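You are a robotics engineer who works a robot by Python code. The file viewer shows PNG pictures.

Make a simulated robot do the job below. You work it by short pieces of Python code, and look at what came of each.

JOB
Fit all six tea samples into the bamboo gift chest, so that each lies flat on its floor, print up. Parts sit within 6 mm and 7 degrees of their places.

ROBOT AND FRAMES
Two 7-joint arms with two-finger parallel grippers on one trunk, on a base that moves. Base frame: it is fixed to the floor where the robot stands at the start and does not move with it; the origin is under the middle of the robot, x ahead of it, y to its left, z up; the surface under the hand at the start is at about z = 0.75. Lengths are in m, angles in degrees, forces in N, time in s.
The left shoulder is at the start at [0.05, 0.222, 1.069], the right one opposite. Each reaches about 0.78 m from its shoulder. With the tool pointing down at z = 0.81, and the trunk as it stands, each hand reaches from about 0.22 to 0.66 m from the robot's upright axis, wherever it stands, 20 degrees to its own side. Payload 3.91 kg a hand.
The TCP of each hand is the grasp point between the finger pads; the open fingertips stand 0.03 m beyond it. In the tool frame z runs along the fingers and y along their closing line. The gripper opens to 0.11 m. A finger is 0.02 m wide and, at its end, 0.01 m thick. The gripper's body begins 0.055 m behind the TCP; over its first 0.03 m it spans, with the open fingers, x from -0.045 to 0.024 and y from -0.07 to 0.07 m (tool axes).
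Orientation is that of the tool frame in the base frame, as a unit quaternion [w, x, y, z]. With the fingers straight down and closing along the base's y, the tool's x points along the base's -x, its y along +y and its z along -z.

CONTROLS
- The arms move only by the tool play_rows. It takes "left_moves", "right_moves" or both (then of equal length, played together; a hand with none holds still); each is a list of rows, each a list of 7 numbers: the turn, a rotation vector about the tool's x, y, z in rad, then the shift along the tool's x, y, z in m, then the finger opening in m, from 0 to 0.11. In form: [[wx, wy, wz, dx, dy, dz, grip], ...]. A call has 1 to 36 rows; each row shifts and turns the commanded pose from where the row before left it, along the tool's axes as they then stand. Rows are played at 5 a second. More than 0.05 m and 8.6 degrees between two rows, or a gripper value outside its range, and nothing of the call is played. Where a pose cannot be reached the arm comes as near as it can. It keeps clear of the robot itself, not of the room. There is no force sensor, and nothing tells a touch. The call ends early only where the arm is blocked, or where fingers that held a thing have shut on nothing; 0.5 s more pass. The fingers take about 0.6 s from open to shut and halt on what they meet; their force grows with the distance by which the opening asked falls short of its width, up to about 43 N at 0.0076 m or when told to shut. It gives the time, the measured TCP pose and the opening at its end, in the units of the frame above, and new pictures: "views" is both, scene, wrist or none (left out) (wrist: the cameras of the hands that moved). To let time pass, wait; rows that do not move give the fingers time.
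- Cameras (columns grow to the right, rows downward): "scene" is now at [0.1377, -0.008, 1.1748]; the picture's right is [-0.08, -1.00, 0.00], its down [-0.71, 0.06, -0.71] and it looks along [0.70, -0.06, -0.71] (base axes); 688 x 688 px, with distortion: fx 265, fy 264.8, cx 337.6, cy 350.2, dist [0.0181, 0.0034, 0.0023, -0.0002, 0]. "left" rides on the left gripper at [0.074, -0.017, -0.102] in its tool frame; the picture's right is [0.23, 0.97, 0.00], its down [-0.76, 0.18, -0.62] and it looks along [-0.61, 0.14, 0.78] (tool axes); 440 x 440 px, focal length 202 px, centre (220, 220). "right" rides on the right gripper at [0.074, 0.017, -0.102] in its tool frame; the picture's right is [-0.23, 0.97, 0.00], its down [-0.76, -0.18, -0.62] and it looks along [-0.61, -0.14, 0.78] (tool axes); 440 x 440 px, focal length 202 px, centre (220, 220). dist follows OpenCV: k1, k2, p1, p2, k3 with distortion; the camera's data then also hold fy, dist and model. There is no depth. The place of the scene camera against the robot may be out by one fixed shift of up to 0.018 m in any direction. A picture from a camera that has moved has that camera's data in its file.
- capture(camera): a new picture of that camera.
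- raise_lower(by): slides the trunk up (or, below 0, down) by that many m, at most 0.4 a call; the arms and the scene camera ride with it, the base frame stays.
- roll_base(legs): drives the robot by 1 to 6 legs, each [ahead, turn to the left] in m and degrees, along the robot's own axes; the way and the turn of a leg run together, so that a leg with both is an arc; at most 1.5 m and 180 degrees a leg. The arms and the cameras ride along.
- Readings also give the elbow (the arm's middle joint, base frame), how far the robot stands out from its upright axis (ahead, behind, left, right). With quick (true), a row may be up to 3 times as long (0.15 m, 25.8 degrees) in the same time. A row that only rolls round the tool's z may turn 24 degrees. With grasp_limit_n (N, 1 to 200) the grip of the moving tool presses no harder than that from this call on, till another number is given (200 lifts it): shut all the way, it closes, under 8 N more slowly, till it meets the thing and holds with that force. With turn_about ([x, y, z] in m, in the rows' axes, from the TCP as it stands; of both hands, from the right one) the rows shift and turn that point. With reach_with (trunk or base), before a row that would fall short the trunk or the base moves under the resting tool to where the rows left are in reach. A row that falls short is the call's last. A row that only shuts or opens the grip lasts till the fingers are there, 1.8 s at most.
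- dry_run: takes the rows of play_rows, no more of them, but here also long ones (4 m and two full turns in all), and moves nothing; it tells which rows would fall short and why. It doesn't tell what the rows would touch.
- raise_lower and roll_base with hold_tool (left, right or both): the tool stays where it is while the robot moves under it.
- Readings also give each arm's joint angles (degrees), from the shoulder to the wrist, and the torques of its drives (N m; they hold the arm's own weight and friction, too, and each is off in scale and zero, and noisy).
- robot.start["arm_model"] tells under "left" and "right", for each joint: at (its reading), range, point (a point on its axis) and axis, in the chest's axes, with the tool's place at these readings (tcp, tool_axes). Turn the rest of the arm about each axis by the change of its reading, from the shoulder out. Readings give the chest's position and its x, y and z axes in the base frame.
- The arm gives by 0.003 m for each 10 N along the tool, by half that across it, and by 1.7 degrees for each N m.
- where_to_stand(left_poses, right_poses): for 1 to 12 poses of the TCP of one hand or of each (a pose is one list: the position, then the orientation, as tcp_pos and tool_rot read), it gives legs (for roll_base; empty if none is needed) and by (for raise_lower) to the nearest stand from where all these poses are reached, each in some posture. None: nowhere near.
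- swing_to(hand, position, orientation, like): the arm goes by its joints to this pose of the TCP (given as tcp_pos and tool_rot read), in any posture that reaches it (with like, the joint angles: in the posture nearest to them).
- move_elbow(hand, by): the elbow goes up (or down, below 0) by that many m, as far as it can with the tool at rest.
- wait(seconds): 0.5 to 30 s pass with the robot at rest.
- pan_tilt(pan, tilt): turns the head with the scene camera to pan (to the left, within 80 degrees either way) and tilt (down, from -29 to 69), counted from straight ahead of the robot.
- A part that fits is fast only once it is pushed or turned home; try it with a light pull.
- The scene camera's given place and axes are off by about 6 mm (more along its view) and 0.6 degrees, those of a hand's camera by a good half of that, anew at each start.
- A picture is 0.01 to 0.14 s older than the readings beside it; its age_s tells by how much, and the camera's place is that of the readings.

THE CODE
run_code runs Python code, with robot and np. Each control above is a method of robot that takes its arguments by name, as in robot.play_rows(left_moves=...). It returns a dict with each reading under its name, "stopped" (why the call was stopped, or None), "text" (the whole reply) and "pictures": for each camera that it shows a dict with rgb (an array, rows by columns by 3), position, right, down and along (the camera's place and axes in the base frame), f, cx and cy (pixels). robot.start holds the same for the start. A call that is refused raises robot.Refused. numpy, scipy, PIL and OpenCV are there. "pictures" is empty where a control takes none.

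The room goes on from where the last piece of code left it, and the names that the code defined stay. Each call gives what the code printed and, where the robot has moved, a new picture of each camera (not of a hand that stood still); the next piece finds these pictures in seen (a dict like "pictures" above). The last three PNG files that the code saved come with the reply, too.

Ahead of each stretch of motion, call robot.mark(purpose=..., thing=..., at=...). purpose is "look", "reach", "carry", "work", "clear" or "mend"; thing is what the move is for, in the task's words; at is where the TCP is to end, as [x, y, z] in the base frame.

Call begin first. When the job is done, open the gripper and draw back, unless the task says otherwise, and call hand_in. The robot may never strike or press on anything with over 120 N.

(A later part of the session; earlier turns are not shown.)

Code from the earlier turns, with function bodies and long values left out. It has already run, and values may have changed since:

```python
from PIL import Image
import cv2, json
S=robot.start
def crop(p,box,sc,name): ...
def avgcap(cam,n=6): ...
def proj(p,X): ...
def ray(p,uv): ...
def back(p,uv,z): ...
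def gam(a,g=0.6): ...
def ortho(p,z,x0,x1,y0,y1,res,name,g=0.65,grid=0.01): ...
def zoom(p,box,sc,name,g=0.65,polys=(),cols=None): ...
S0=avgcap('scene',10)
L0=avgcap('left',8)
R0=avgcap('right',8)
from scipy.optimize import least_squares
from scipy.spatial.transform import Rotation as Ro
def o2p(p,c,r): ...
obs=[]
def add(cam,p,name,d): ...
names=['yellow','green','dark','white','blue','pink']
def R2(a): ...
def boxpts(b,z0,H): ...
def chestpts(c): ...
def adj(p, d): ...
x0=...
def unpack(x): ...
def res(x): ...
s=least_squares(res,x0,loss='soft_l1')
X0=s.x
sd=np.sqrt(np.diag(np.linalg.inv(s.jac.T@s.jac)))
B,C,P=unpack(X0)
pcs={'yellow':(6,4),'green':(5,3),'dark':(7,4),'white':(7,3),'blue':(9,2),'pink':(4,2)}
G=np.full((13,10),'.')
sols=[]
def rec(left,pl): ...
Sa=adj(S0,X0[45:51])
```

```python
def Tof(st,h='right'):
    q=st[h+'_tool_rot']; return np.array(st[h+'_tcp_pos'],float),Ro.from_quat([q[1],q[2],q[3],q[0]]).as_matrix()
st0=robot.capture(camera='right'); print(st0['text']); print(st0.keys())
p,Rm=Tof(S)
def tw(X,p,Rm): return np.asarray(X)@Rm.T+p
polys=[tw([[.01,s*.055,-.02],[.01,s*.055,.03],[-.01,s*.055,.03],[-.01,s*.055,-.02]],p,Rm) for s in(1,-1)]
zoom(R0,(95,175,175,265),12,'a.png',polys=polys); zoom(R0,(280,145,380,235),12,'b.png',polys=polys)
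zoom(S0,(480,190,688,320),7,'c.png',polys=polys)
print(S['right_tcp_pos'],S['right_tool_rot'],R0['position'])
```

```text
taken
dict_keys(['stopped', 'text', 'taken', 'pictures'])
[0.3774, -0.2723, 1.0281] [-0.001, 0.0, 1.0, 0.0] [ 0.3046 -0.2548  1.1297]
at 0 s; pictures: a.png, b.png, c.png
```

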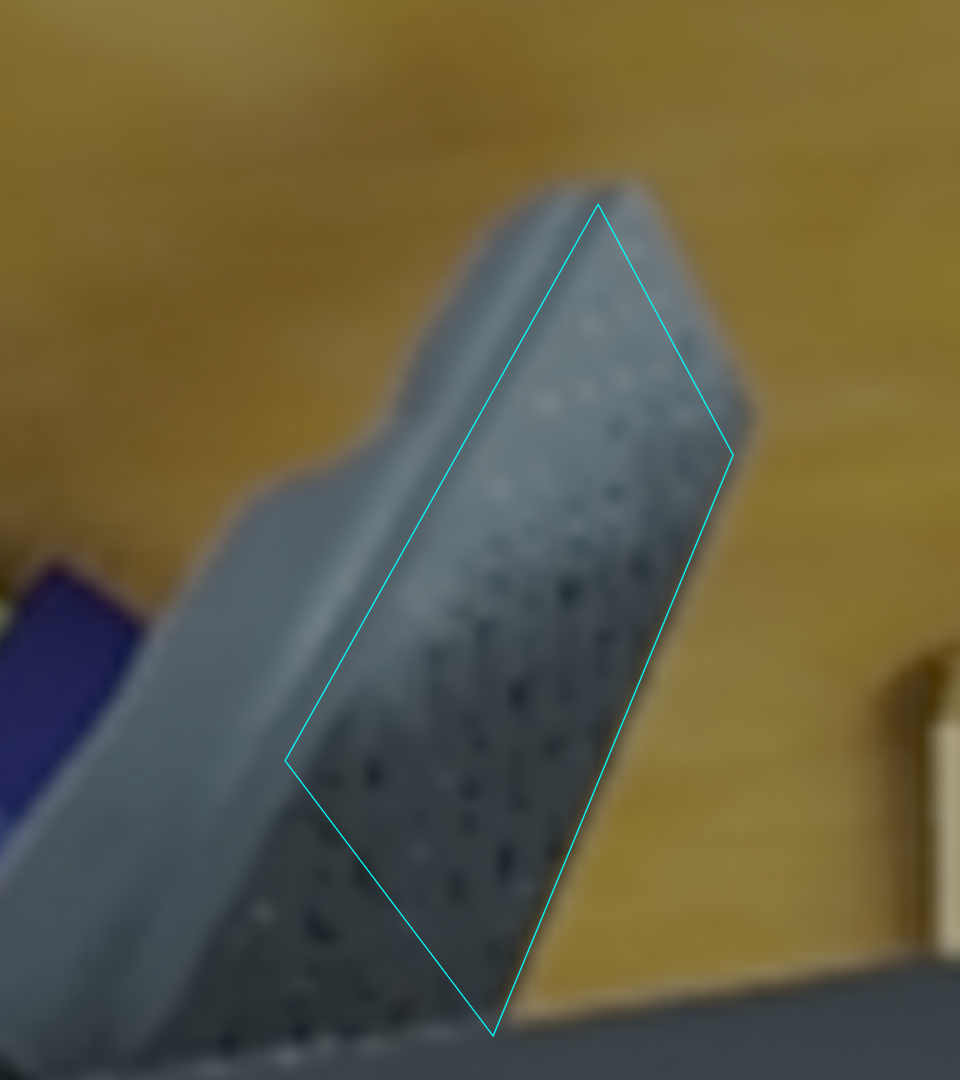

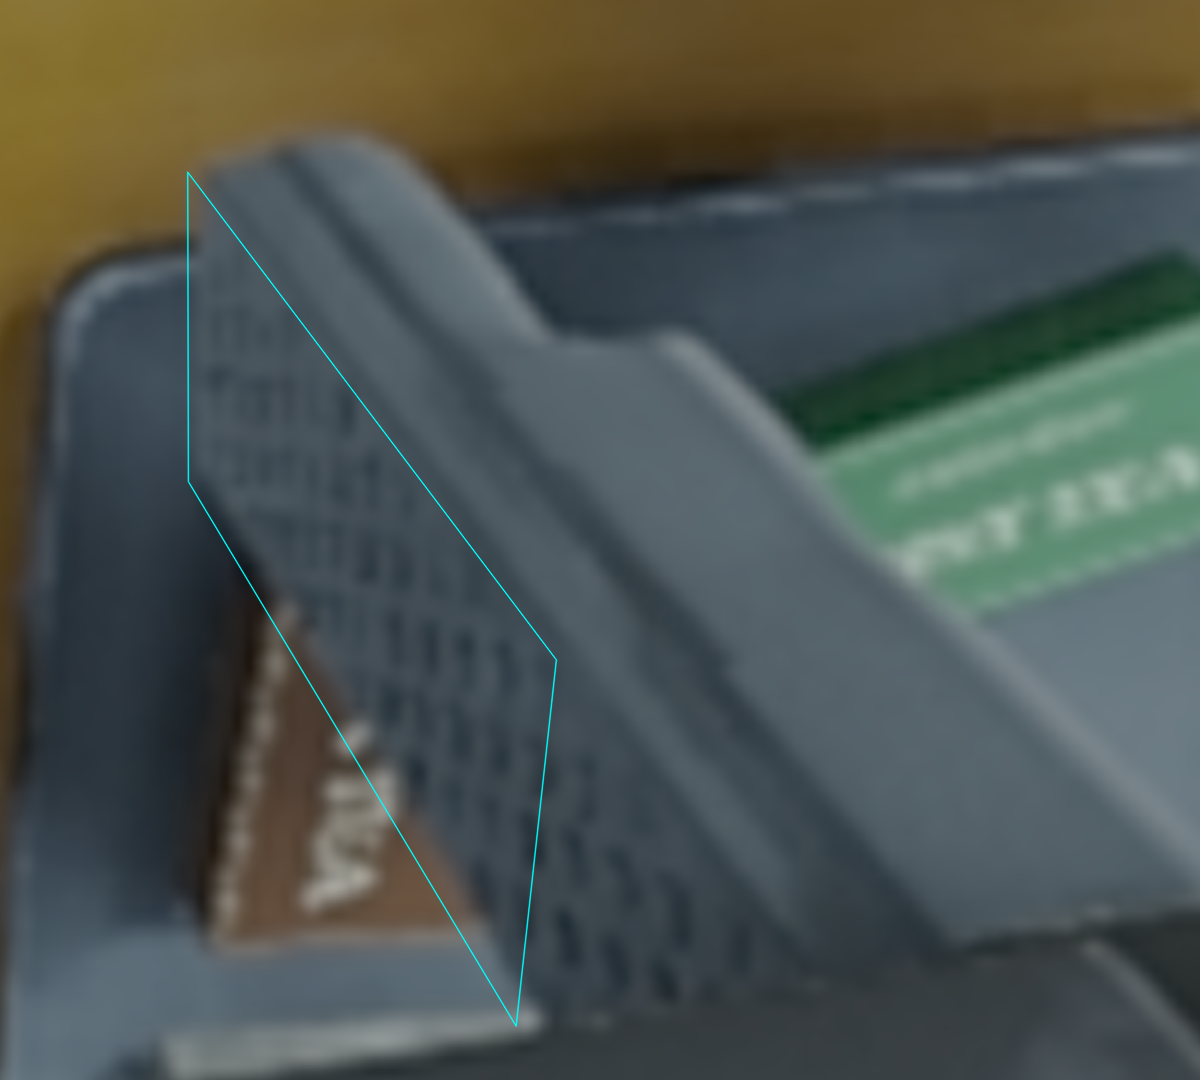

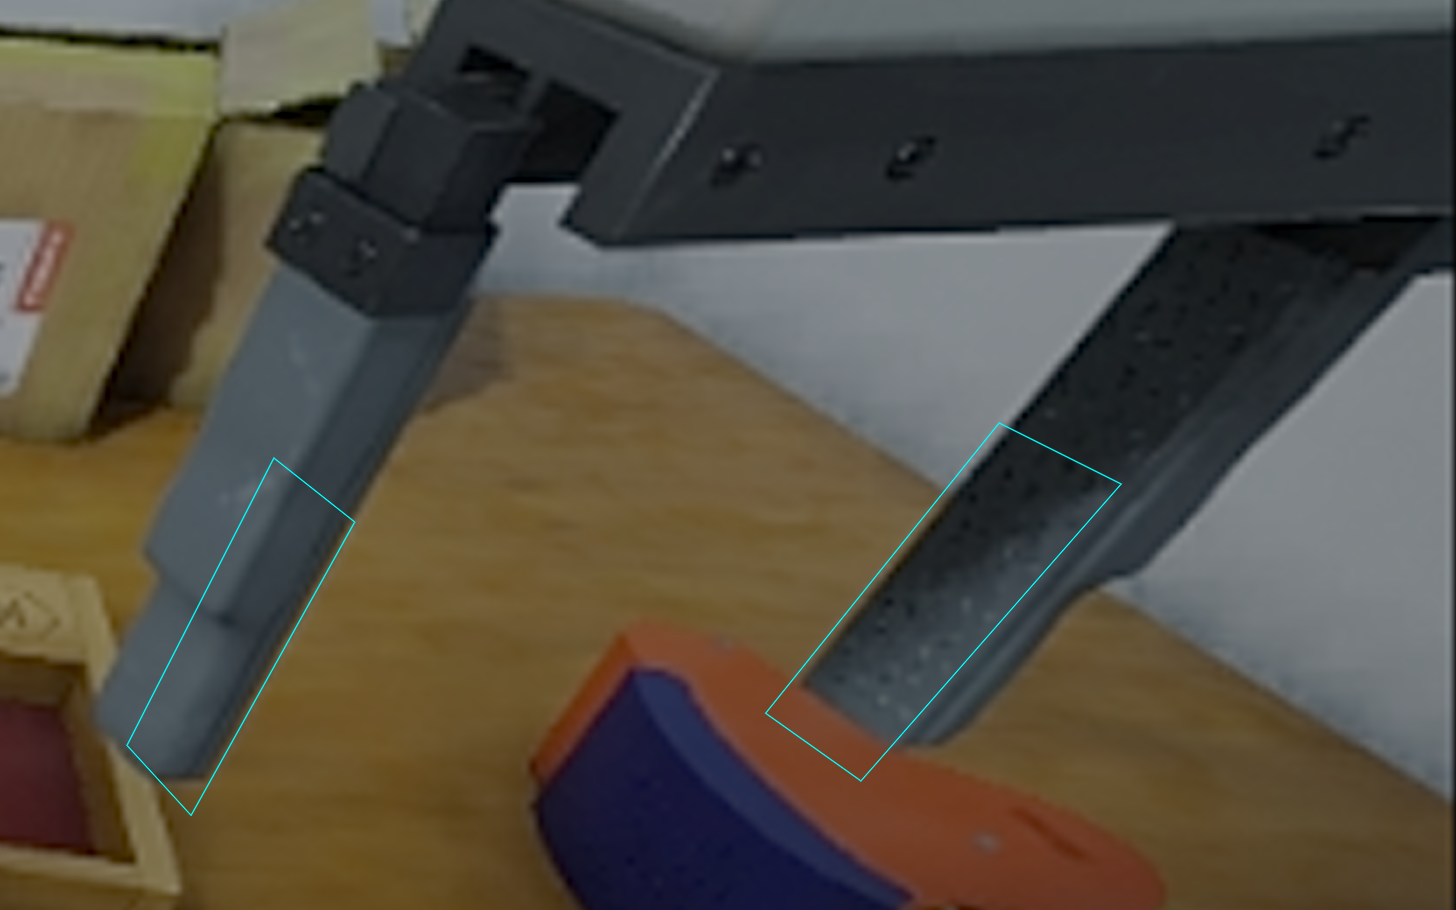

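```python
AM=S['arm_model']
def fk(q,h='right'):
    m=AM[h]; Rr=np.eye(3); t=np.zeros(3); pts=[]
    for i in range(7):
        a=np.array(m['axis'][i]); a/=np.linalg.norm(a); pt=np.array(m['point'][i]); pts.append(Rr@pt+t)
        Ri=Ro.from_rotvec(a*np.radians(q[i]-m['at'][i])).as_matrix(); t=t+Rr@(pt-Ri@pt); Rr=Rr@Ri
    return Rr@np.array(m['tcp'])+t, Rr@np.array(m['tool_axes']).T, np.array(pts)
RD=np.diag([-1.,1,-1])
def Rpsi(psi): return Ro.from_euler('z',psi,degrees=True).as_matrix()@RD
def ik(p,Rt,base,zc=1.069,h='right',q0=None):
    Rb=Ro.from_euler('z',base[2],degrees=True).as_matrix(); pl=Rb.T@(np.array(p)-[base[0],base[1],zc]); Rl=Rb.T@Rt
    rg=np.array(AM[h]['range']); mid=rg.mean(1); hw=(rg[:,1]-rg[:,0])/2
    def f(q):
        a,b,_=fk(q,h); return np.r_[(a-pl)*1000,Ro.from_matrix(b@Rl.T).as_rotvec()*200,((q-mid)/hw)[:6]**3*0.5]
    s=least_squares(f,AM[h]['at'] if q0 is None else q0); return s.x,np.linalg.norm(s.fun[:6]),Rb@fk(s.x,h)[2][3]+[base[0],base[1],zc]
LAY=sols[0][0]; print(LAY)
def place0(n):
    u,v,a,b=LAY[n]; return C[:2]+R2(C[2])@[(u+a/2-6.5)*.015,(5-v-b/2)*.015]
plan=[('pink',None,-20),('white',83,-20),('dark',-7,70),('blue',86,-20),('yellow',-3,-20),('green',12,-20)]
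for base in [(0.25,0,0),(0.23,0.035,17)]:
    print(base); q=None
    for n,a,b in plan:
        for pp,ps in ((B[n][:2],a),(place0(n),b)):
            if ps is None: continue
            q,e,el=ik([*pp,0.797],Rpsi(ps),base,q0=q); print(n,pp,ps,q.round(0),round(e,2),el)
def pose(pp,ps,z=0.797):
    q=Ro.from_matrix(Rpsi(ps)).as_quat(); return [float(v) for v in (*pp,z,q[3],*q[:3])]
rp=[pose(B[n][:2],a) for n,a,b in plan if a is not None]+[pose(place0(n),b) for n,a,b in plan]
print(robot.where_to_stand(right_poses=rp)['text'])
print(robot.where_to_stand(left_poses=rp)['text'])
```

```text
{'dark': (np.int64(0), np.int64(0), 4, 7), 'white': (np.int64(0), np.int64(7), 7, 3), 'blue': (np.int64(4), np.int64(0), 9, 2), 'green': (np.int64(4), np.int64(2), 3, 5), 'yellow': (np.int64(7), np.int64(2), 6, 4), 'pink': (np.int64(7), np.int64(6), 2, 4)}
(0.25, 0, 0)
pink [ 0.7388 -0.4456] -20 [ -64.  133.   22.   71.  -51.   55. -159.] 0.0 [ 0.4966 -0.4337  1.1438]
white [ 0.7005 -0.1063] 83 [ -76.  157.   55.   95.  -78.   60. -199.] 0.0 [ 0.5741 -0.3247  1.1271]
white [ 0.6727 -0.4297] -20 [ -51.  124.   16.   92.  -66.   51. -146.] 0.0 [ 0.445  -0.4663  1.1607]
dark [ 0.5855 -0.1153] -7 [-70. 151.  50. 123. -90.  56. -85.] 0.0 [ 0.5561 -0.3536  1.1476]
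dark [ 0.677  -0.3515] 70 [ -55.  130.   23.  100.  -71.   50. -220.] 0.0 [ 0.4712 -0.4465  1.1657]
blue [0.7185 0.0513] 86 [ -89.  181.   71.   68.  -82.   73. -198.] 0.02 [ 0.5973 -0.1975  1.0693]
blue [ 0.7815 -0.3494] -20 [ -71.  143.   34.   69.  -55.   57. -146.] 0.0 [ 0.5361 -0.3931  1.1327]
yellow [0.6097 0.0979] -3 [-89. 185.  73.  87. -88.  73. -86.] 0.02 [ 0.5951 -0.1787  1.069 ]
yellow [ 0.7874 -0.3993] -20 [ -72.  142.   30.   61.  -49.   59. -157.] 0.0 [ 0.534  -0.3985  1.1254]
green [ 0.561  -0.0232] 12 [-79. 165.  63. 117. -92.  64. -91.] 0.01 [ 0.589  -0.2809  1.1144]
green [ 0.7213 -0.3835] -20 [ -61.  133.   25.   85.  -61.   52. -143.] 0.0 [ 0.4922 -0.4334  1.1553]
(0.23, 0.035, 17)
pink [ 0.7388 -0.4456] -20 [  47.   87.  -60.   73.  -88.   76. -158.] 0.0 [ 0.4581 -0.4376  1.0543]
white [ 0.7005 -0.1063] 83 [  80.   61.  -93.  109.  -99.   80. -197.] 0.0 [ 0.5673 -0.357   1.039 ]
white [ 0.6727 -0.4297] -20 [  12.  106.  -46.   93.  -73.   57. -153.] 0.0 [ 0.4275 -0.4403  1.1389]
dark [ 0.5855 -0.1153] -7 [  70.   71.  -89.  135. -107.   82.  -91.] 0.0 [ 0.5267 -0.3947  1.031 ]
dark [ 0.677  -0.3515] 70 [   3.  104.  -31.  104.  -82.   60. -225.] 0.0 [ 0.4413 -0.4379  1.1293]
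blue [0.7185 0.0513] 86 [  86.   31. -100.   91.  -93.   78. -189.] 0.0 [ 0.6352 -0.2183  1.048 ]
blue [ 0.7815 -0.3494] -20 [  70.   77.  -80.   77.  -92.   79. -143.] 0.0 [ 0.505  -0.4118  1.042 ]
yellow [0.6097 0.0979] -3 [  88.   24. -103.  107.  -96.   77.  -77.] 0.0 [ 0.6402 -0.1814  1.0542]
yellow [ 0.7874 -0.3993] -20 [  69.   77.  -80.   67.  -90.   79. -153.] 0.0 [ 0.5042 -0.4123  1.0418]
green [ 0.561  -0.0232] 12 [  83.   49. -102.  133. -105.   81.  -90.] 0.0 [ 0.6036 -0.3043  1.038 ]
green [ 0.7213 -0.3835] -20 [  27.   90.  -42.   89.  -90.   75. -144.] 0.0 [ 0.4488 -0.4416  1.0625]
legs: [[0.3, 0.0]]
by: 0.0
legs: [[0.0, -59.0], [0.4373, 0.0], [0.0, 29.0]]
by: 0.0
at 0 s; pictures: scene
```

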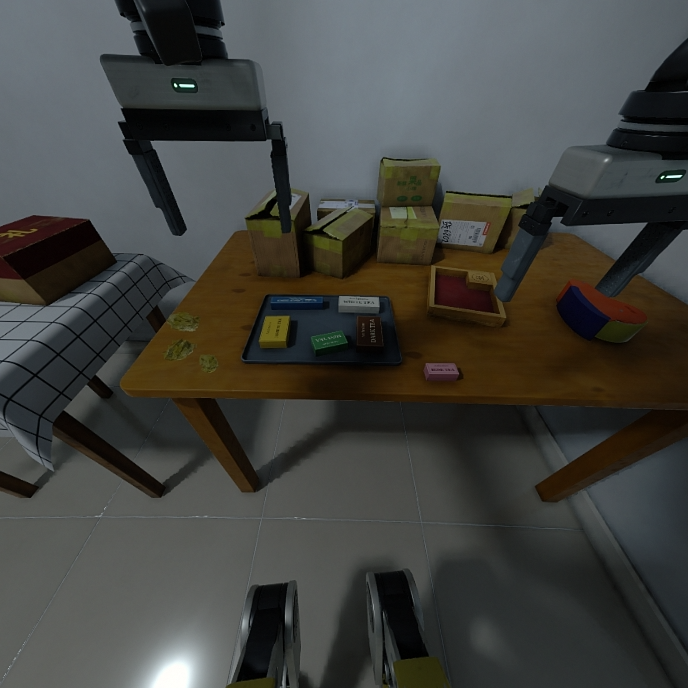

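```python
from scipy.optimize import minimize
def ik(p,Rt,base,zc=1.069,h='right',q0=None):
    Rb=Ro.from_euler('z',base[2],degrees=True).as_matrix(); pl=Rb.T@(np.array(p)-[base[0],base[1],zc]); Rl=Rb.T@Rt
    rg=np.array(AM[h]['range']); mid=rg.mean(1); hw=(rg[:,1]-rg[:,0])/2
    q0=np.array(AM[h]['at'] if q0 is None else q0)
    def f(q,w):
        a,b,_=fk(q,h); return np.r_[(a-pl)*1000,Ro.from_matrix(b@Rl.T).as_rotvec()*200,w*np.maximum(0,np.abs(q-mid)-hw+25),w*0.03*(q-q0)]
    s=least_squares(f,np.clip(q0,rg[:,0]+1,rg[:,1]-1),bounds=rg.T,args=(0.5,),max_nfev=60)
    s=least_squares(f,s.x,bounds=rg.T,args=(0.03,),max_nfev=30)
    return s.x,np.linalg.norm(s.fun[:6]),(hw-np.abs(s.x-mid)).min()
plan=[('pink',None,-20),('white',-97,-20),('dark',-7,-110),('blue',-94,-20),('yellow',-3,-20),('green',12,-20)]
for base in [(0.27,0,0),(0.25,0.045,20)]:
  for qq in (None,[70,60,-85,90,-90,80,-100]):
    print(base,qq)
    for n,a,b in plan:
        for pp,ps in ((B[n][:2],a),(place0(n),b)):
            if ps is None: continue
            q,e,m=ik([*pp,0.797],Rpsi(ps),base,q0=qq); print('  ',n,pp,ps,q.round(0),round(e,1),round(m))
planL=[('pink',86,70),('white',83,-20),('dark',-7,70),('blue',86,-20),('yellow',-3,-20),('green',12,-20)]
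for base in [(0.21,-0.27,-25)]:
    print(base)
    for n,a,b in planL:
        for pp,ps in ((B[n][:2],a),(place0(n),b)):
            q,e,m=ik([*pp,0.797],Rpsi(ps),base,h='left'); print('  ',n,pp,ps,q.round(0),round(e,1),round(m))
```

```text
(0.27, 0, 0) None
   pink [ 0.7388 -0.4456] -20 [ -61.  129.   22.   78.  -57.   54. -155.] 0.0 5
   white [ 0.7005 -0.1063] -97 [-66. 147.  47. 111. -80.  49. -16.] 46.1 0
   white [ 0.6727 -0.4297] -20 [ -46.  123.    9.   97.  -66.   49. -145.] 0.0 20
   dark [ 0.5855 -0.1153] -7 [-66. 147.  47. 129. -93.  52. -83.] 17.8 0
   dark [ 0.677  -0.3515] -110 [-52. 128.  19. 105. -73.  49. -38.] 0.0 14
   blue [0.7185 0.0513] -94 [-66. 147.  54. 116. -83.  39. -10.] 155.7 0
   blue [ 0.7815 -0.3494] -20 [ -66.  143.   27.   76.  -53.   53. -145.] 0.0 0
   yellow [0.6097 0.0979] -3 [-66. 147.  57. 128. -88.  38. -87.] 171.5 0
   yellow [ 0.7874 -0.3993] -20 [ -66.  143.   19.   69.  -42.   53. -158.] 0.0 0
   green [ 0.561  -0.0232] 12 [-66. 147.  53. 134. -93.  46. -97.] 80.0 0
   green [ 0.7213 -0.3835] -20 [ -57.  131.   21.   91.  -63.   50. -141.] 0.0 9
(0.27, 0, 0) [70, 60, -85, 90, -90, 80, -100]
   pink [ 0.7388 -0.4456] -20 [  79.   66.  -91.   78.  -92.   79. -148.] 0.0 24
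   white [ 0.7005 -0.1063] -97 [  73.   32.  -84.  100. -104.   89.  -16.] 0.0 26
   white [ 0.6727 -0.4297] -20 [  72.   77.  -84.   97.  -95.   79. -140.] 0.0 32
   dark [ 0.5855 -0.1153] -7 [  73.   41.  -91.  127. -107.   89.  -87.] 0.0 17
   dark [ 0.677  -0.3515] -110 [ 71.  71. -83. 105. -99.  81. -35.] 0.0 34
   blue [0.7185 0.0513] -94 [  76.    3.  -87.   75. -104.   89.  -14.] 0.0 26
   blue [ 0.7815 -0.3494] -20 [  77.   53.  -86.   76.  -96.   82. -136.] 0.0 33
   yellow [0.6097 0.0979] -3 [  75.   -2.  -91.   91. -105.   90.  -84.] 0.0 21
   yellow [ 0.7874 -0.3993] -20 [  77.   54.  -85.   69.  -95.   82. -145.] 0.0 27
   green [ 0.561  -0.0232] 12 [  75.   21.  -93.  121. -107.   90.  -91.] 0.0 23
   green [ 0.7213 -0.3835] -20 [  75.   66.  -85.   91.  -96.   81. -135.] 0.0 34
(0.25, 0.045, 20) None
   pink [ 0.7388 -0.4456] -20 [ -42.   78.   38.   78.  -98.   84. -159.] 0.0 13
   white [ 0.7005 -0.1063] -97 [-52. 129.  23. 117. -82.  49. -14.] 0.0 14
   white [ 0.6727 -0.4297] -20 [  70.  108.  -92.   96.  -86.   68. -153.] 0.0 19
   dark [ 0.5855 -0.1153] -7 [ -44.  123.   13.  142. -103.   50.  -80.] 0.0 2
   dark [ 0.677  -0.3515] -110 [ -9. 122. -41. 108. -61.  37. -56.] 0.0 25
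   blue [0.7185 0.0513] -94 [-66. 147.  44. 106. -77.  51.  -6.] 22.6 0
   blue [ 0.7815 -0.3494] -20 [ -36.  107.    3.   84.  -70.   60. -146.] 0.0 26
   yellow [0.6097 0.0979] -3 [-66. 147.  50. 124. -88.  49. -74.] 49.9 0
   yellow [ 0.7874 -0.3993] -20 [ -42.   99.   16.   74.  -75.   67. -155.] 0.0 17
   green [ 0.561  -0.0232] 12 [ -62.  142.   38.  140. -102.   51.  -76.] 0.0 4
   green [ 0.7213 -0.3835] -20 [   8.  105.  -41.   94.  -74.   58. -148.] 0.0 24
(0.25, 0.045, 20) [70, 60, -85, 90, -90, 80, -100]
   pink [ 0.7388 -0.4456] -20 [ 100.   97. -114.   78.  -88.   76. -159.] 0.0 13
   white [ 0.7005 -0.1063] -97 [  69.   70.  -83.  117. -102.   83.  -15.] 0.0 27
   white [ 0.6727 -0.4297] -20 [  82.  109. -101.   96.  -89.   72. -153.] 0.0 19
   dark [ 0.5855 -0.1153] -7 [  67.   79.  -88.  142. -109.   81.  -89.] 0.0 2
   dark [ 0.677  -0.3515] -110 [ 69. 105. -90. 108. -91.  69. -47.] 0.0 36
   blue [0.7185 0.0513] -94 [  73.   39.  -83.  100. -104.   89.   -6.] 0.0 26
   blue [ 0.7815 -0.3494] -20 [  70.   86.  -84.   84.  -90.   76. -143.] 0.0 29
   yellow [0.6097 0.0979] -3 [  75.   31.  -90.  115. -105.   89.  -73.] 0.0 26
   yellow [ 0.7874 -0.3993] -20 [  61.   87.  -75.   74.  -88.   76. -153.] 0.0 19
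   green [ 0.561  -0.0232] 12 [  70.   55.  -90.  140. -110.   88.  -87.] 0.0 4
   green [ 0.7213 -0.3835] -20 [  69.   99.  -88.   94.  -88.   71. -145.] 0.0 27
(0.21, -0.27, -25)
   pink [ 0.4648 -0.2401] 86 [  86.   42. -110.  144. -109.   80.   36.] 9.4 0
   pink [ 0.7388 -0.4456] 70 [  86.   10. -101.   57.  -87.   78.  -38.] 0.0 33
   white [ 0.7005 -0.1063] 83 [  89.   76. -105.  112.  -96.   75.  -35.] 0.0 32
   white [ 0.6727 -0.4297] -20 [  86.   17. -101.   79.  -91.   78. -112.] 0.0 37
   dark [ 0.5855 -0.1153] -7 [  89.   84. -110.  137. -106.   76. -107.] 0.0 7
   dark [ 0.677  -0.3515] 70 [ 85.  32. -99.  94. -95.  79. -22.] 0.0 36
   blue [0.7185 0.0513] 86 [  93.   94. -108.  101.  -93.   75.  -62.] 0.0 39
   blue [ 0.7815 -0.3494] -20 [  86.   26. -100.   67.  -89.   78. -134.] 0.0 37
   yellow [0.6097 0.0979] -3 [  59.  116.  -88.  119.  -91.   61. -154.] 0.0 18
   yellow [ 0.7874 -0.3993] -20 [  85.   15. -100.   53.  -87.   79. -138.] 0.0 34
   green [ 0.561  -0.0232] 12 [  90.  109. -112.  140. -107.   76. -109.] 0.0 4
   green [ 0.7213 -0.3835] -20 [  87.   24. -100.   78.  -91.   78. -121.] 0.0 37
at 0 s; pictures: none, as the robot has not moved
```

```python
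def rod(a,t):
    K=np.array([[0,-a[2],a[1]],[a[2],0,-a[0]],[-a[1],a[0],0]]); return np.eye(3)+np.sin(t)*K+(1-np.cos(t))*K@K
AX={h:np.array(AM[h]['axis'])/np.linalg.norm(AM[h]['axis'],axis=1)[:,None] for h in AM}; PT={h:np.array(AM[h]['point']) for h in AM}
def fkj(q,h):
    m=AM[h]; Rr=np.eye(3); t=np.zeros(3); pts=[];ax=[]
    for i in range(7):
        a=AX[h][i]; pt=PT[h][i]; pts.append(Rr@pt+t); ax.append(Rr@a)
        Ri=rod(a,np.radians(q[i]-m['at'][i])); t=t+Rr@(pt-Ri@pt); Rr=Rr@Ri
    p=Rr@np.array(m['tcp'])+t; ax=np.array(ax)
    return p,Rr@np.array(m['tool_axes']).T,np.vstack([np.cross(ax,p-np.array(pts)).T,ax.T*0.2])*np.pi/180
def ik2(p,Rt,base,h='right',q0=None,zc=1.069,fam=1):
    Rb=rod([0,0,1],np.radians(base[2])); pl=Rb.T@(np.array(p)-[base[0],base[1],zc]); Rl=Rb.T@Rt
    rg=np.array(AM[h]['range'])
    if fam==1: rg[1,0]=92
    else: rg[1,1]=88
    q=np.array(AM[h]['at'] if q0 is None else q0,float)
    for it in range(70):
        a,b,J=fkj(q,h); e=np.r_[pl-a,0.2*Ro.from_matrix(Rl@b.T).as_rotvec()]
        Ji=J.T@np.linalg.inv(J@J.T+1e-9*np.eye(6)); dq=Ji@e
        if it<64:
            lo=np.exp(-(q-rg[:,0])/5); hi=np.exp(-(rg[:,1]-q)/5); g=(lo-hi)/(lo+hi).sum()
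            dq=dq+(np.eye(7)-Ji@J)@g*8
        q=q+dq*min(1,15/max(1e-9,np.abs(dq).max()))
    return q,np.linalg.norm(e)*1000,min((q-rg[:,0]).min(),(rg[:,1]-q).min())
plan=[('pink',None,-110),('white',-97,-20),('dark',-7,-110),('blue',-94,-20),('yellow',-3,-20),('green',12,-20)]
tg=[(n,pp,ps) for n,a,b in plan for pp,ps in ((B[n][:2],a),(place0(n),b)) if ps is not None]
def arc(s,th):
    t=np.radians(th); return (s*np.sin(t)/t,s*(1-np.cos(t))/t,th)
for base in [arc(s_,th) for s_ in (0.17,0.2) for th in (28,35,42)]+[(0.17,0,35),(0.15,0,42)]:
    r=[ik2([*pp,0.81],Rpsi(ps),base,q0=[-45,125,20,95,-70,55,-140-ps*0.9]) for n,pp,ps in tg]
    print(np.round(base,3),[round(x[2]) if x[1]<1 else 'X' for x in r])
qa=np.array(AM['right']['at']); qb,e,m=ik2([0.465,-0.24,0.87],Rpsi(-4),(0,0,0),q0=[73,50,-85,95,-100,85,-120],fam=2); print(qb,e,m)
for f in np.linspace(0,1,7):
    a,b,_=fk(qa+(qb-qa)*f); print(a,b[:,2])
```

```text
[ 0.163  0.041 28.   ] [23, 19, 11, 14, 27, 0, 13, -2, 3, 13, 14]
[ 0.16  0.05 35.  ] [20, 27, 8, 10, 27, 8, 10, 7, 2, 8, 12]
[ 0.155  0.06  42.   ] [13, 27, 2, 8, 25, 18, 8, 15, -5, 4, 9]
[ 0.192  0.048 28.   ] [26, 25, 12, 8, 27, 3, 15, -1, -5, 7, 15]
[ 0.188  0.059 35.   ] [20, 27, 7, 5, 26, 11, 12, 8, 3, 2, 14]
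[ 0.183  0.07  42.   ] [18, 27, 1, 3, 21, 22, 10, 17, -2, -2, 9]
[ 0.17  0.   35.  ] [26, 27, 18, 9, 27, 3, 18, 0, 10, 10, 19]
[ 0.15  0.   42.  ] [20, 27, 14, 9, 26, 9, 15, 7, 8, 9, 20]
[ 102.7208   48.8078 -108.9581   97.7162  -82.8715   79.7298 -129.1198] 2.8686498512618355e-13 35.270205900615295
[ 0.3777 -0.272  -0.0423] [-0.0002  0.0002 -1.    ]
[ 0.3668 -0.3775 -0.0465] [ 0.108   0.1043 -0.9887]
[ 0.3566 -0.4197 -0.0974] [ 0.1519  0.2604 -0.9535]
[ 0.3729 -0.3941 -0.1592] [ 0.1198  0.4034 -0.9071]
[ 0.4047 -0.3267 -0.1991] [ 0.0255  0.4434 -0.896 ]
[ 0.4344 -0.2618 -0.2115] [-0.0491  0.3108 -0.9492]
[ 0.465 -0.24  -0.199] [ 0.  0. -1.]
at 0 s; pictures: none, as the robot has not moved
```

```python
qb,e,m=ik([0.465,-0.24,0.87],Rpsi(-4),(0,0,0),q0=[73,50,-85,95,-100,85,-120]); print(qb)
ps_=pose([0.465,-0.240],-4.1,0.87)
robot.mark(purpose='reach',thing='rose tea sample',at=[0.465,-0.240,0.793])
st=robot.swing_to(hand='right',position=ps_[:3],orientation=ps_[3:],like=[float(v) for v in qb]); print(st['text'])
V={}
def snap(name,st,n=6):
    p=avgcap('right',n); p['st']={k:v for k,v in st.items() if k not in('pictures','arm_model')}; V[name]=p; return p
R0['st']={k:v for k,v in S.items() if k not in('pictures','arm_model')}; V['start']=R0
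snap('pink_h',st); S1=avgcap('scene',6)
```

```text
[  87.4545   50.3155  -88.2292   97.7166  -91.6399   90.0273 -128.6253]
t: 4.1
left_tcp_pos: [0.4625, 0.089, 1.077]
left_tool_rot: [0.0, 0.001, 1.0, 0.0]
left_grip_width: 0.1102
left_joint angles: [112.9, 22.5, -86.1, 79.1, -71.0, 105.9, -119.9]
left_joint torques: [13.65, -0.33, 5.8, -1.29, -0.09, -0.33, -0.08]
left_elbow: [0.3118, 0.3171, 1.1809]
right_tcp_pos: [0.4651, -0.2405, 0.8709]
right_tool_rot: [0.001, 0.039, 0.999, 0.002]
right_grip_width: 0.1103
right_joint angles: [86.0, 50.3, -86.4, 97.7, -92.4, 90.7, -128.4]
right_joint torques: [13.07, 0.92, 6.11, 0.52, 0.0, 0.17, 0.13]
right_elbow: [0.2527, -0.4398, 1.0585]
trunk travel left (down, up): [-0.311, 0.171]
robot x, y, heading: [0.0015, 0.0021, -0.2]
stands out: [0.513, 0.293, 0.381, 0.503]
chest position: [0.0006, 0.0006, 1.0698]
chest axes: [[1.0, 0.0, 0.0001], [0.0, 1.0, 0.0001], [-0.0001, -0.0001, 1.0]]
head pan, tilt: [-4.7, 45.1]
at 4 s; pictures: scene, right
```

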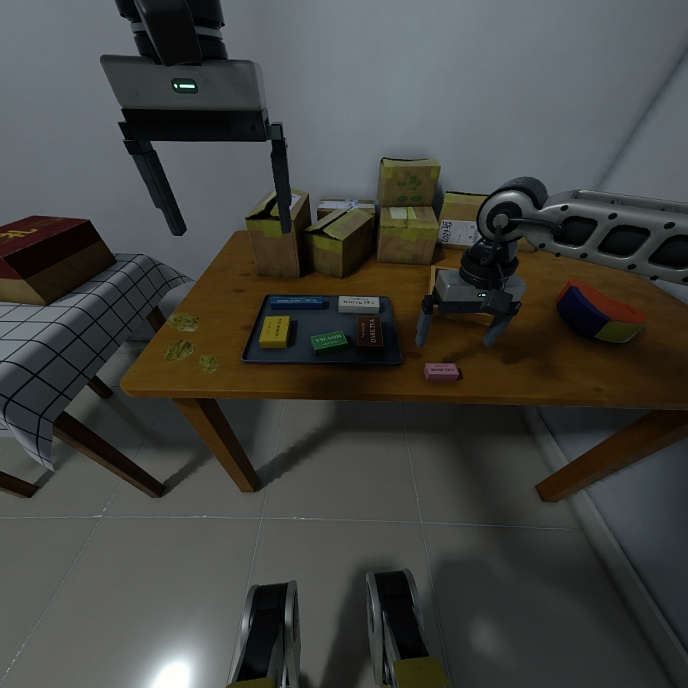

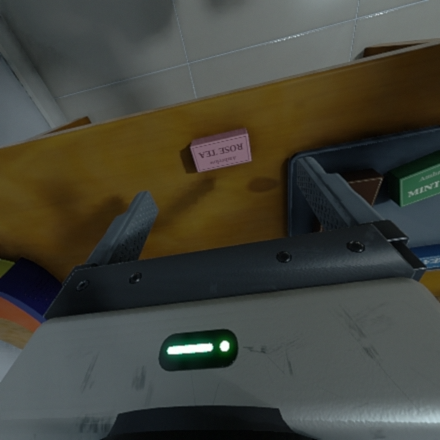

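```python
def rel(p):
    t,Rm=Tof(p['st']); M=np.c_[p['right'],p['down'],p['along']]
    return Rm.T@(p['position']-t),Rm.T@M
for k,p in V.items():
    print(k,*rel(p)); a,b,_=fk(p['st']['right_joint angles']); print('fk',a+p['st']['chest position'],p['st']['right_tcp_pos'])
print(seen['right']['position'],V['pink_h']['position'])
zoom(V['pink_h'],(175,115,290,200),12,'a.png',polys=[P['pink'][:4],P['pink'][4:]])
zoom(V['pink_h'],(175,115,290,200),12,'b.png')
```

```text
start [ 0.073   0.0175 -0.1015] [[-0.2291 -0.7609 -0.6072]
 [ 0.9734 -0.1798 -0.1418]
 [-0.0013 -0.6234  0.7819]]
fk [ 0.3787 -0.2711  1.0276] [0.3774, -0.2723, 1.0281]
pink_h [ 0.0738  0.0185 -0.1015] [[-0.2249 -0.7629 -0.6061]
 [ 0.9744 -0.1748 -0.1416]
 [ 0.002  -0.6224  0.7826]]
fk [ 0.4658 -0.2391  0.8701] [0.4651, -0.2405, 0.8709]
[ 0.3927 -0.2167  0.9723] [ 0.3927 -0.2167  0.9723]
at 4 s; pictures: a.png, b.png
```

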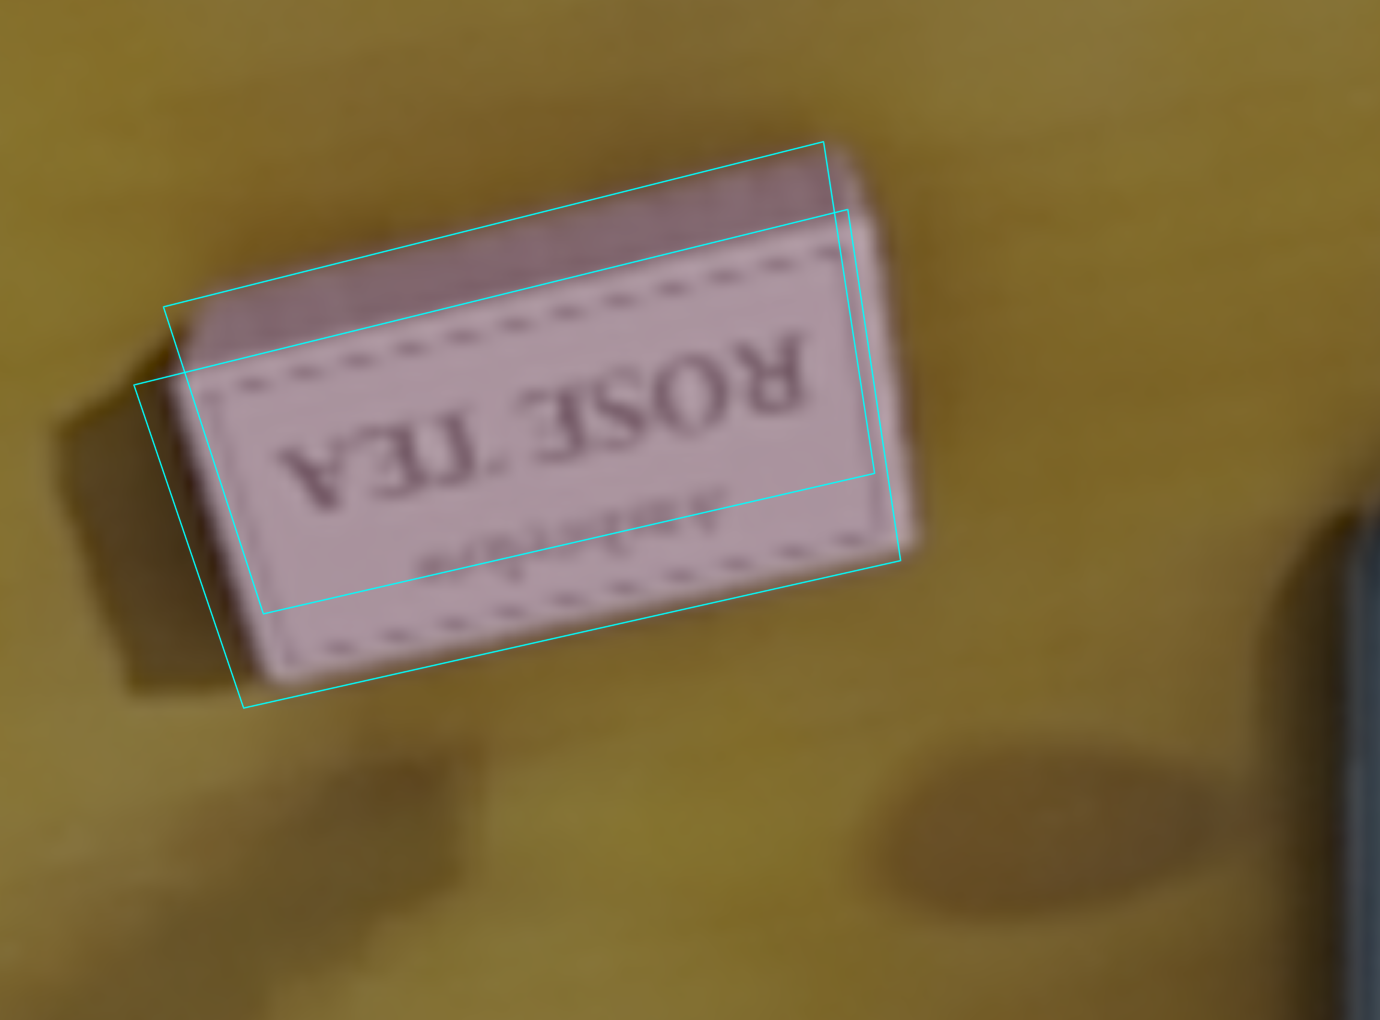

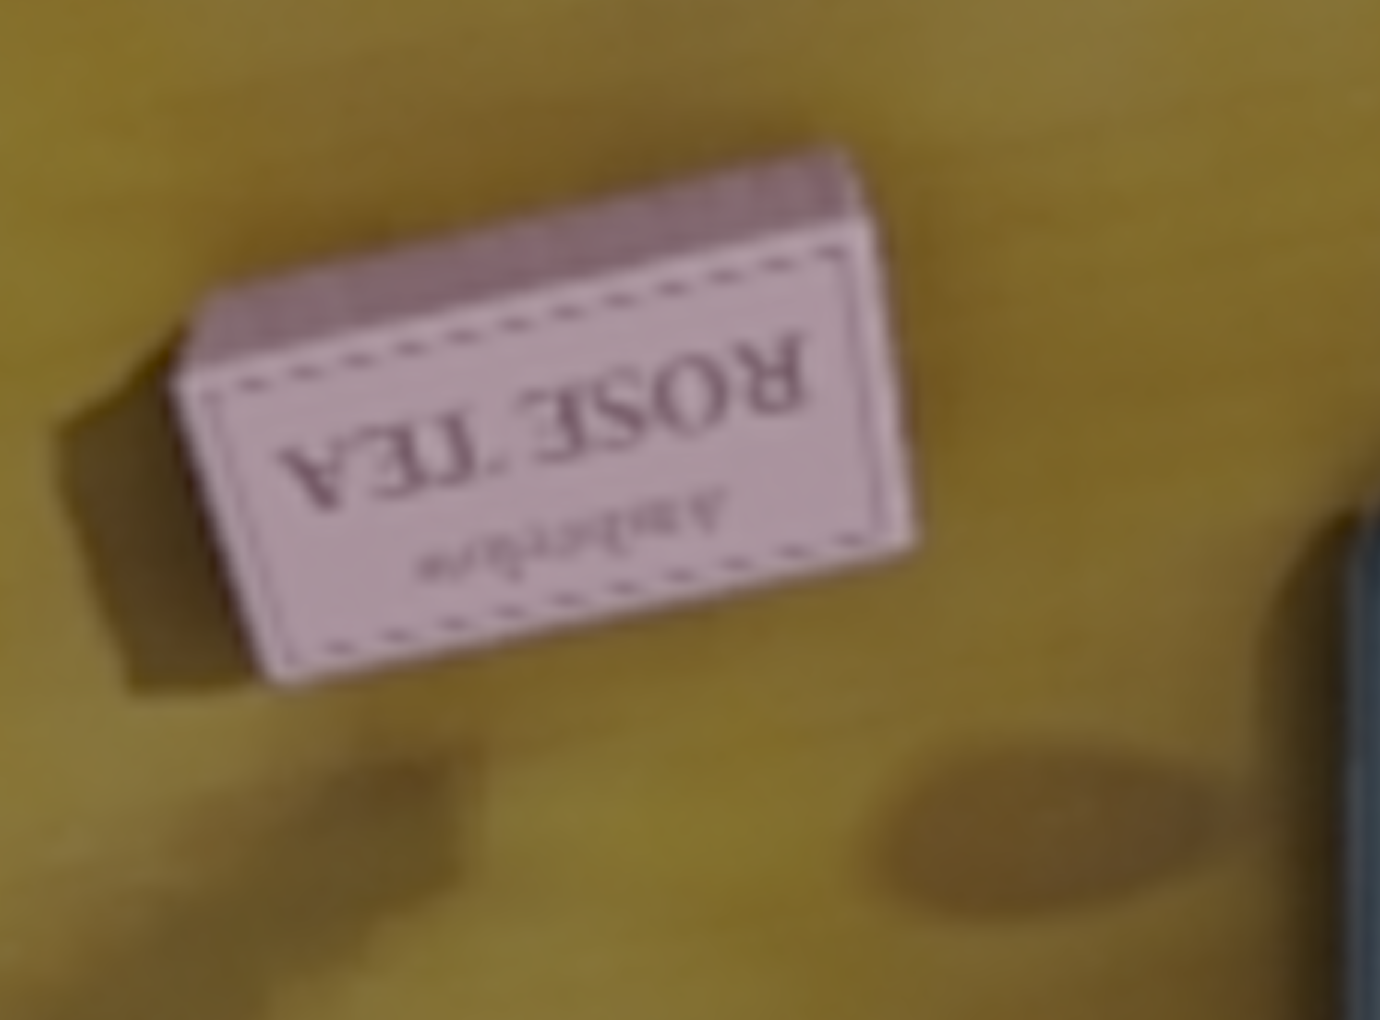

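```python
from scipy.ndimage import map_coordinates, gaussian_filter1d
from scipy.sparse import lil_matrix
PAR={};PRI={}
def setp(k,v,sg): PAR[k]=np.array(v,float); PRI[k]=(np.array(v,float),np.broadcast_to(np.array(sg,float),np.shape(v)).copy())
def mount():
    r=[rel(p) for p in V.values() if 'st' in p]
    t=(np.sum([a for a,b in r],0)+3*np.array([.074,.017,-.102]))/(len(r)+3)
    return t,Ro.from_matrix([b for a,b in r]).mean().as_matrix()
def prep():
    global MT,MR; MT,MR=mount()
    for k,p in V.items():
        if 'st' not in p: continue
        t,Rm=Tof(p['st']); R2_=Ro.from_matrix(np.c_[p['right'],p['down'],p['along']]).as_matrix()@MR.T
        Rm2=Ro.from_matrix([Rm,R2_]).mean([1-WC,WC]).as_matrix(); t2=p['position']-Rm2@MT
        p['T']=((1-WC)*t+WC*t2,Rm2)
        if 'v:'+k not in PAR: setp('v:'+k,np.zeros(6),[.0003]*3+[.0012]*3)
WC=0.6
def toolT(k,Pm=PAR):
    t,Rm=V[k]['T']; d=Pm['v:'+k]; return t+d[:3],Ro.from_rotvec(d[3:]).as_matrix()@Rm
def cam(k,Pm=PAR):
    p=V[k]
    if 'T' in p:
        t,Rm=toolT(k,Pm); q=dict(p); q['position']=t+Rm@MT; q['right'],q['down'],q['along']=(Rm@MR).T; q=adj(q,Pm['mount'])
    else: q=adj(p,Pm[p['cal']])
    if 'dist' not in q: q['cx']=q['cy']=219.5
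    return q
# object keys 'pink@0' (world: x,y,ztop,yaw,rx,ry), 'pink@h' (in a hand frame with z up), 'chest@0', 'fing'
def objT(o,k,Pm=PAR):
    if o=='fing': return toolT(k,Pm)
    v=Pm[o]; Rm=Ro.from_euler('ZXY',v[3:6]).as_matrix(); t=v[:3]
    if '@h' in o:
        t0,R0_=toolT(k,Pm); R0_=R0_@RD; return t0+R0_@t,R0_@Rm
    return t,Rm
def geom(o,k,Pm=PAR):
    n=o.split('@')[0]
    if n=='fing':
        g=V[k].get('g',V[k]['st']['right_grip_width'])/2+Pm['fing'][0]; w=Pm['fing'][1]; E=[];Sd=[]
        for s in(1,-1):
            E+=[[[w,s*g,.03],[-w,s*g,.03]],[[-w,s*g,.03],[-w,s*g,-.02]],[[w,s*g,.03],[w,s*(g+.005),.03]]]
            y=sorted([s*g,s*(g+.011)]); y2=sorted([s*g,s*(g+.019)]); Sd+=[([-w,y[0],-.06],[w,y[1],.03]),([-w,y2[0],-.06],[w+.002,y2[1],.012])]
        Sd.append(([-.05,-.085,-.09],[.0262,.085,-.052]))
        return np.array(E),Sd
    if n=='chest':
        A,Bq,w,ba,bb,d=Pm['chest']; a=A/2;b=Bq/2
        out=[[a+w,b+w],[a+w,-b-w],[-a-w,-b-w],[-a-w,b+w]]; inn=[[a,b],[a,-b+bb],[a-ba,-b+bb],[a-ba,-b],[-a,-b],[-a,b]]
        E=[[out[i]+[0],out[(i+1)%4]+[0]] for i in range(4)]+[[inn[i]+[z],inn[(i+1)%6]+[z]] for z in(0,-d) for i in range(6)]
        Sd=[([a,-b-w,-d],[a+w,b+w,0]),([-a-w,-b-w,-d],[-a,b+w,0]),([-a,b,-d],[a,b+w,0]),([-a,-b-w,-d],[a,-b,0]),([a-ba,-b,-d],[a,-b+bb,0])]
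        return np.array(E),Sd
    L,W=Pm[n]/2; H=Pm['H'][0]; c=[[L,W],[L,-W],[-L,-W],[-L,W]]
    E=[[c[i]+[z],c[(i+1)%4]+[z]] for z in(0,-H) for i in range(4)]+[[c[i]+[0],c[i]+[-H]] for i in range(4)]
    return np.array(E),[([-L,-W,-H],[L,W,0])]
def wedges(o,k,Pm=PAR):
    t,Rm=objT(o,k,Pm); return geom(o,k,Pm)[0]@Rm.T+t
def hidden(X,k,own):
    c=cam(k)['position']; h=np.zeros(len(X),bool)
    for o in set(V[k]['objs']+V[k].get('occ',[])+(['fing'] if 'T' in V[k] else [])):
        t,Rm=objT(o,k); a=(c-t)@Rm; d=(X-t)@Rm-a; m=-0.0002 if o==own else 0.0012
        for lo,hi in geom(o,k)[1]:
            with np.errstate(all='ignore'):
                t1=(np.array(lo)-m-a)/d; t2=(np.array(hi)+m-a)/d
            tn=np.minimum(t1,t2).max(1); tf=np.maximum(t1,t2).min(1)
            h|=(tn<tf)&(tf>0)&(tn<1)
    return h
def samples(o,k,step=3):
    q=cam(k); out=[]
    for i,(a,b) in enumerate(wedges(o,k)):
        if (o,i) in V[k].get('skip',()) or min((a-q['position'])@q['along'],(b-q['position'])@q['along'])<.02: continue
        ln=np.linalg.norm(proj(q,a)-proj(q,b))
        if ln<6: continue
        f=np.linspace(2.5/ln,1-2.5/ln,max(1,min(200,int((ln-5)/step)+1))); X=a+f[:,None]*(b-a)
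        uv=proj(q,X); tg_=proj(q,X+1e-3*(b-a))-uv; tg_/=np.linalg.norm(tg_,axis=1)[:,None]
        N=q['rgb'].shape[0]; ok=~hidden(X,k,o)&(uv>4).all(1)&(uv<N-5).all(1)
        if 'mask' in V[k]: ok&=~V[k]['mask'][np.clip(uv[:,1].astype(int),0,N-1),np.clip(uv[:,0].astype(int),0,N-1)]
        out+=[(i,f[j],uv[j],tg_[j]) for j in np.where(ok)[0]]
    return out
OBS={}
def detect(k,rad=3.):
    im=V[k]['rgbf']; s=np.arange(-rad-1,rad+1.01,.25)
    for o in V[k]['objs']:
        sm=samples(o,k); r=[]
        for i,f,uv,tg_ in sm:
            n=np.array([-tg_[1],tg_[0]]); pts=uv+s[:,None,None]*n+np.arange(-2,2.1,.5)[None,:,None]*tg_
            pr=cv2.remap(im.astype(np.float32) if im.dtype!=np.float32 else im,pts[...,0].astype(np.float32),pts[...,1].astype(np.float32),cv2.INTER_CUBIC).mean(1)
            g=np.linalg.norm(gaussian_filter1d(pr,1.6,axis=0,order=1),axis=1)*4
            pk=[j for j in range(1,len(s)-1) if g[j]>=g[j-1] and g[j]>g[j+1] and abs(s[j])<=rad and g[j]>4]
            if not pk: continue
            j=max(pk,key=lambda j:g[j]*np.exp(-(s[j]/rad)**2)); d=s[j]+.25*.5*(g[j-1]-g[j+1])/(g[j-1]-2*g[j]+g[j+1])
            r.append([i,f,*(uv+d*n),*n,min(1,g[j]/12)])
        r=np.array(r).reshape(-1,7)
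        for i in set(r[:,0]): m=r[:,0]==i; r[m,6]/=np.sqrt(.25**2+m.sum()*.15**2)
        OBS[(k,o)]=r
def eres(k,o,Pm=PAR):
    r=OBS[(k,o)]; E=wedges(o,k,Pm)[r[:,0].astype(int)]; X=E[:,0]+r[:,1:2]*(E[:,1]-E[:,0])
    return ((proj(cam(k,Pm),X)-r[:,2:4])*r[:,4:6]).sum(1)
def deps(k,o):
    n=o.split('@')[0]
    return {o,n,*(['H'] if n in names else []),*(['mount','v:'+k] if 'T' in V[k] else [V[k]['cal']])}
EXTRA=[]; SD={}
def solve(free=None,it=5):
    free=list(PAR) if free is None else free; off={};n=0
    for f in free: off[f]=n; n+=len(PAR[f])
    for _ in range(it):
        Hs=np.zeros((n,n)); gr=np.zeros(n)
        for f in free:
            ix=off[f]+np.arange(len(PAR[f])); Hs[ix,ix]+=1/PRI[f][1]**2; gr[ix]+=(PAR[f]-PRI[f][0])/PRI[f][1]**2
        terms=[((lambda k=k,o=o:eres(k,o)),deps(k,o),r[:,6]) for (k,o),r in OBS.items() if len(r) and o in V[k]['objs']]+[(a,b,None) for a,b in EXTRA]
        for fn,dp,w in terms:
            dp=[d for d in dp if d in off]
            if not dp: continue
            e=fn(); w=np.ones(len(e)) if w is None else w/np.sqrt(1+(e/.6)**2); J=[];ix=[]
            for d in dp:
                for j in range(len(PAR[d])):
                    PAR[d][j]+=1e-6; J.append((fn()-e)/1e-6*w); PAR[d][j]-=1e-6; ix.append(off[d]+j)
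            J=np.array(J); Hs[np.ix_(ix,ix)]+=J@J.T; gr[ix]+=J@(e*w)
        dx=-np.linalg.solve(Hs,gr)
        for f in free: PAR[f]+=dx[off[f]:off[f]+len(PAR[f])]
    sd=np.sqrt(np.diag(np.linalg.inv(Hs)))
    for f in free: SD[f]=sd[off[f]:off[f]+len(PAR[f])]
def show(k,box,sc,name,g=0.65):
    q=cam(k); im=zoom(q,box,sc,name,g)
    for o in V[k]['objs']:
        for i,f,uv,t in samples(o,k,2): 
            a=((uv-.5*t-box[:2])*sc*16).astype(int); b=((uv+.5*t-box[:2])*sc*16).astype(int); cv2.line(im,tuple(map(int,a)),tuple(map(int,b)),(0,255,255),1,cv2.LINE_AA,4)
        for r in OBS.get((k,o),[]): cv2.circle(im,tuple(int(v) for v in (r[2:4]-box[:2])*sc*16),24,(255,0,0),-1,cv2.LINE_AA,4)
    Image.fromarray(im).save(name)
def rep(keys):
    for f in keys: print(f,PAR[f],'+-',SD.get(f))
setp('mount',np.zeros(6),[.002,.002,.003,.004,.004,.004]); setp('fing',[0,.01],[.0003,.0005]); setp('H',[.0204],[.002])
setp('cS0',np.zeros(6),[.008]*3+[.007]*3); PAR['cS0']=X0[45:51].copy()
S0['cal']='cS0'; V['S0']=S0
for n in names:
    x,y,t,a,b=B[n]
    if a<b: a,b,t=b,a,t-np.pi/2
    setp(n,[a,b],.005); setp(n+'@0',[x,y,(X0[40] if n=='pink' else X0[41])+X0[42],t,0,0],[.02,.02,.02,.1,1e-5,1e-5])
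setp('chest',[C[3],C[4],C[5],C[6],C[7],C[8]-C[9]],.005); setp('chest@0',[C[0],C[1],C[8],C[2],0,0],[.02,.02,.02,.1,1e-5,1e-5])
for p in V.values(): p['rgbf']=p['rgbf'].astype(np.float32)
V['start']['objs']=['fing','pink@0','yellow@0','green@0']; V['pink_h']['objs']=['fing','pink@0','green@0']; V['pink_h']['occ']=['dark@0']; V['S0']['objs']=[]
prep()
for rad in (4,3,2,1.5):
    for k in ('start','pink_h'): detect(k,rad)
    solve()
rep(['mount','fing','H','pink','pink@0','green','green@0','v:start','v:pink_h'])
show('pink_h',(110,110,440,260),4.5,'a.png'); show('start',(110,110,440,260),4.5,'b.png')
```

```text
mount [-0.0007  0.0022 -0.0024  0.0004 -0.0038 -0.0068] +- [0.0004 0.0004 0.0008 0.0023 0.0024 0.0012]
fing [-0.      0.0095] +- [0.0003 0.0001]
H [0.0209] +- [0.0004]
pink [0.06   0.0293] +- [0.0006 0.0004]
pink@0 [ 0.4675 -0.2405  0.7666 -1.6515  0.     -0.    ] +- [0.001  0.0005 0.0024 0.0052 0.     0.    ]
green [0.0724 0.0435] +- [0.0007 0.0009]
green@0 [ 0.5629 -0.0211  0.774  -1.3508  0.      0.    ] +- [0.0031 0.0031 0.0038 0.0081 0.     0.    ]
v:start [ 0.     -0.     -0.     -0.0002  0.0002 -0.0001] +- [0.0003 0.0003 0.0003 0.0011 0.0011 0.0012]
v:pink_h [-0.      0.      0.      0.     -0.0001  0.    ] +- [0.0003 0.0003 0.0003 0.0012 0.0012 0.0012]
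at 4 s; pictures: a.png, b.png
```

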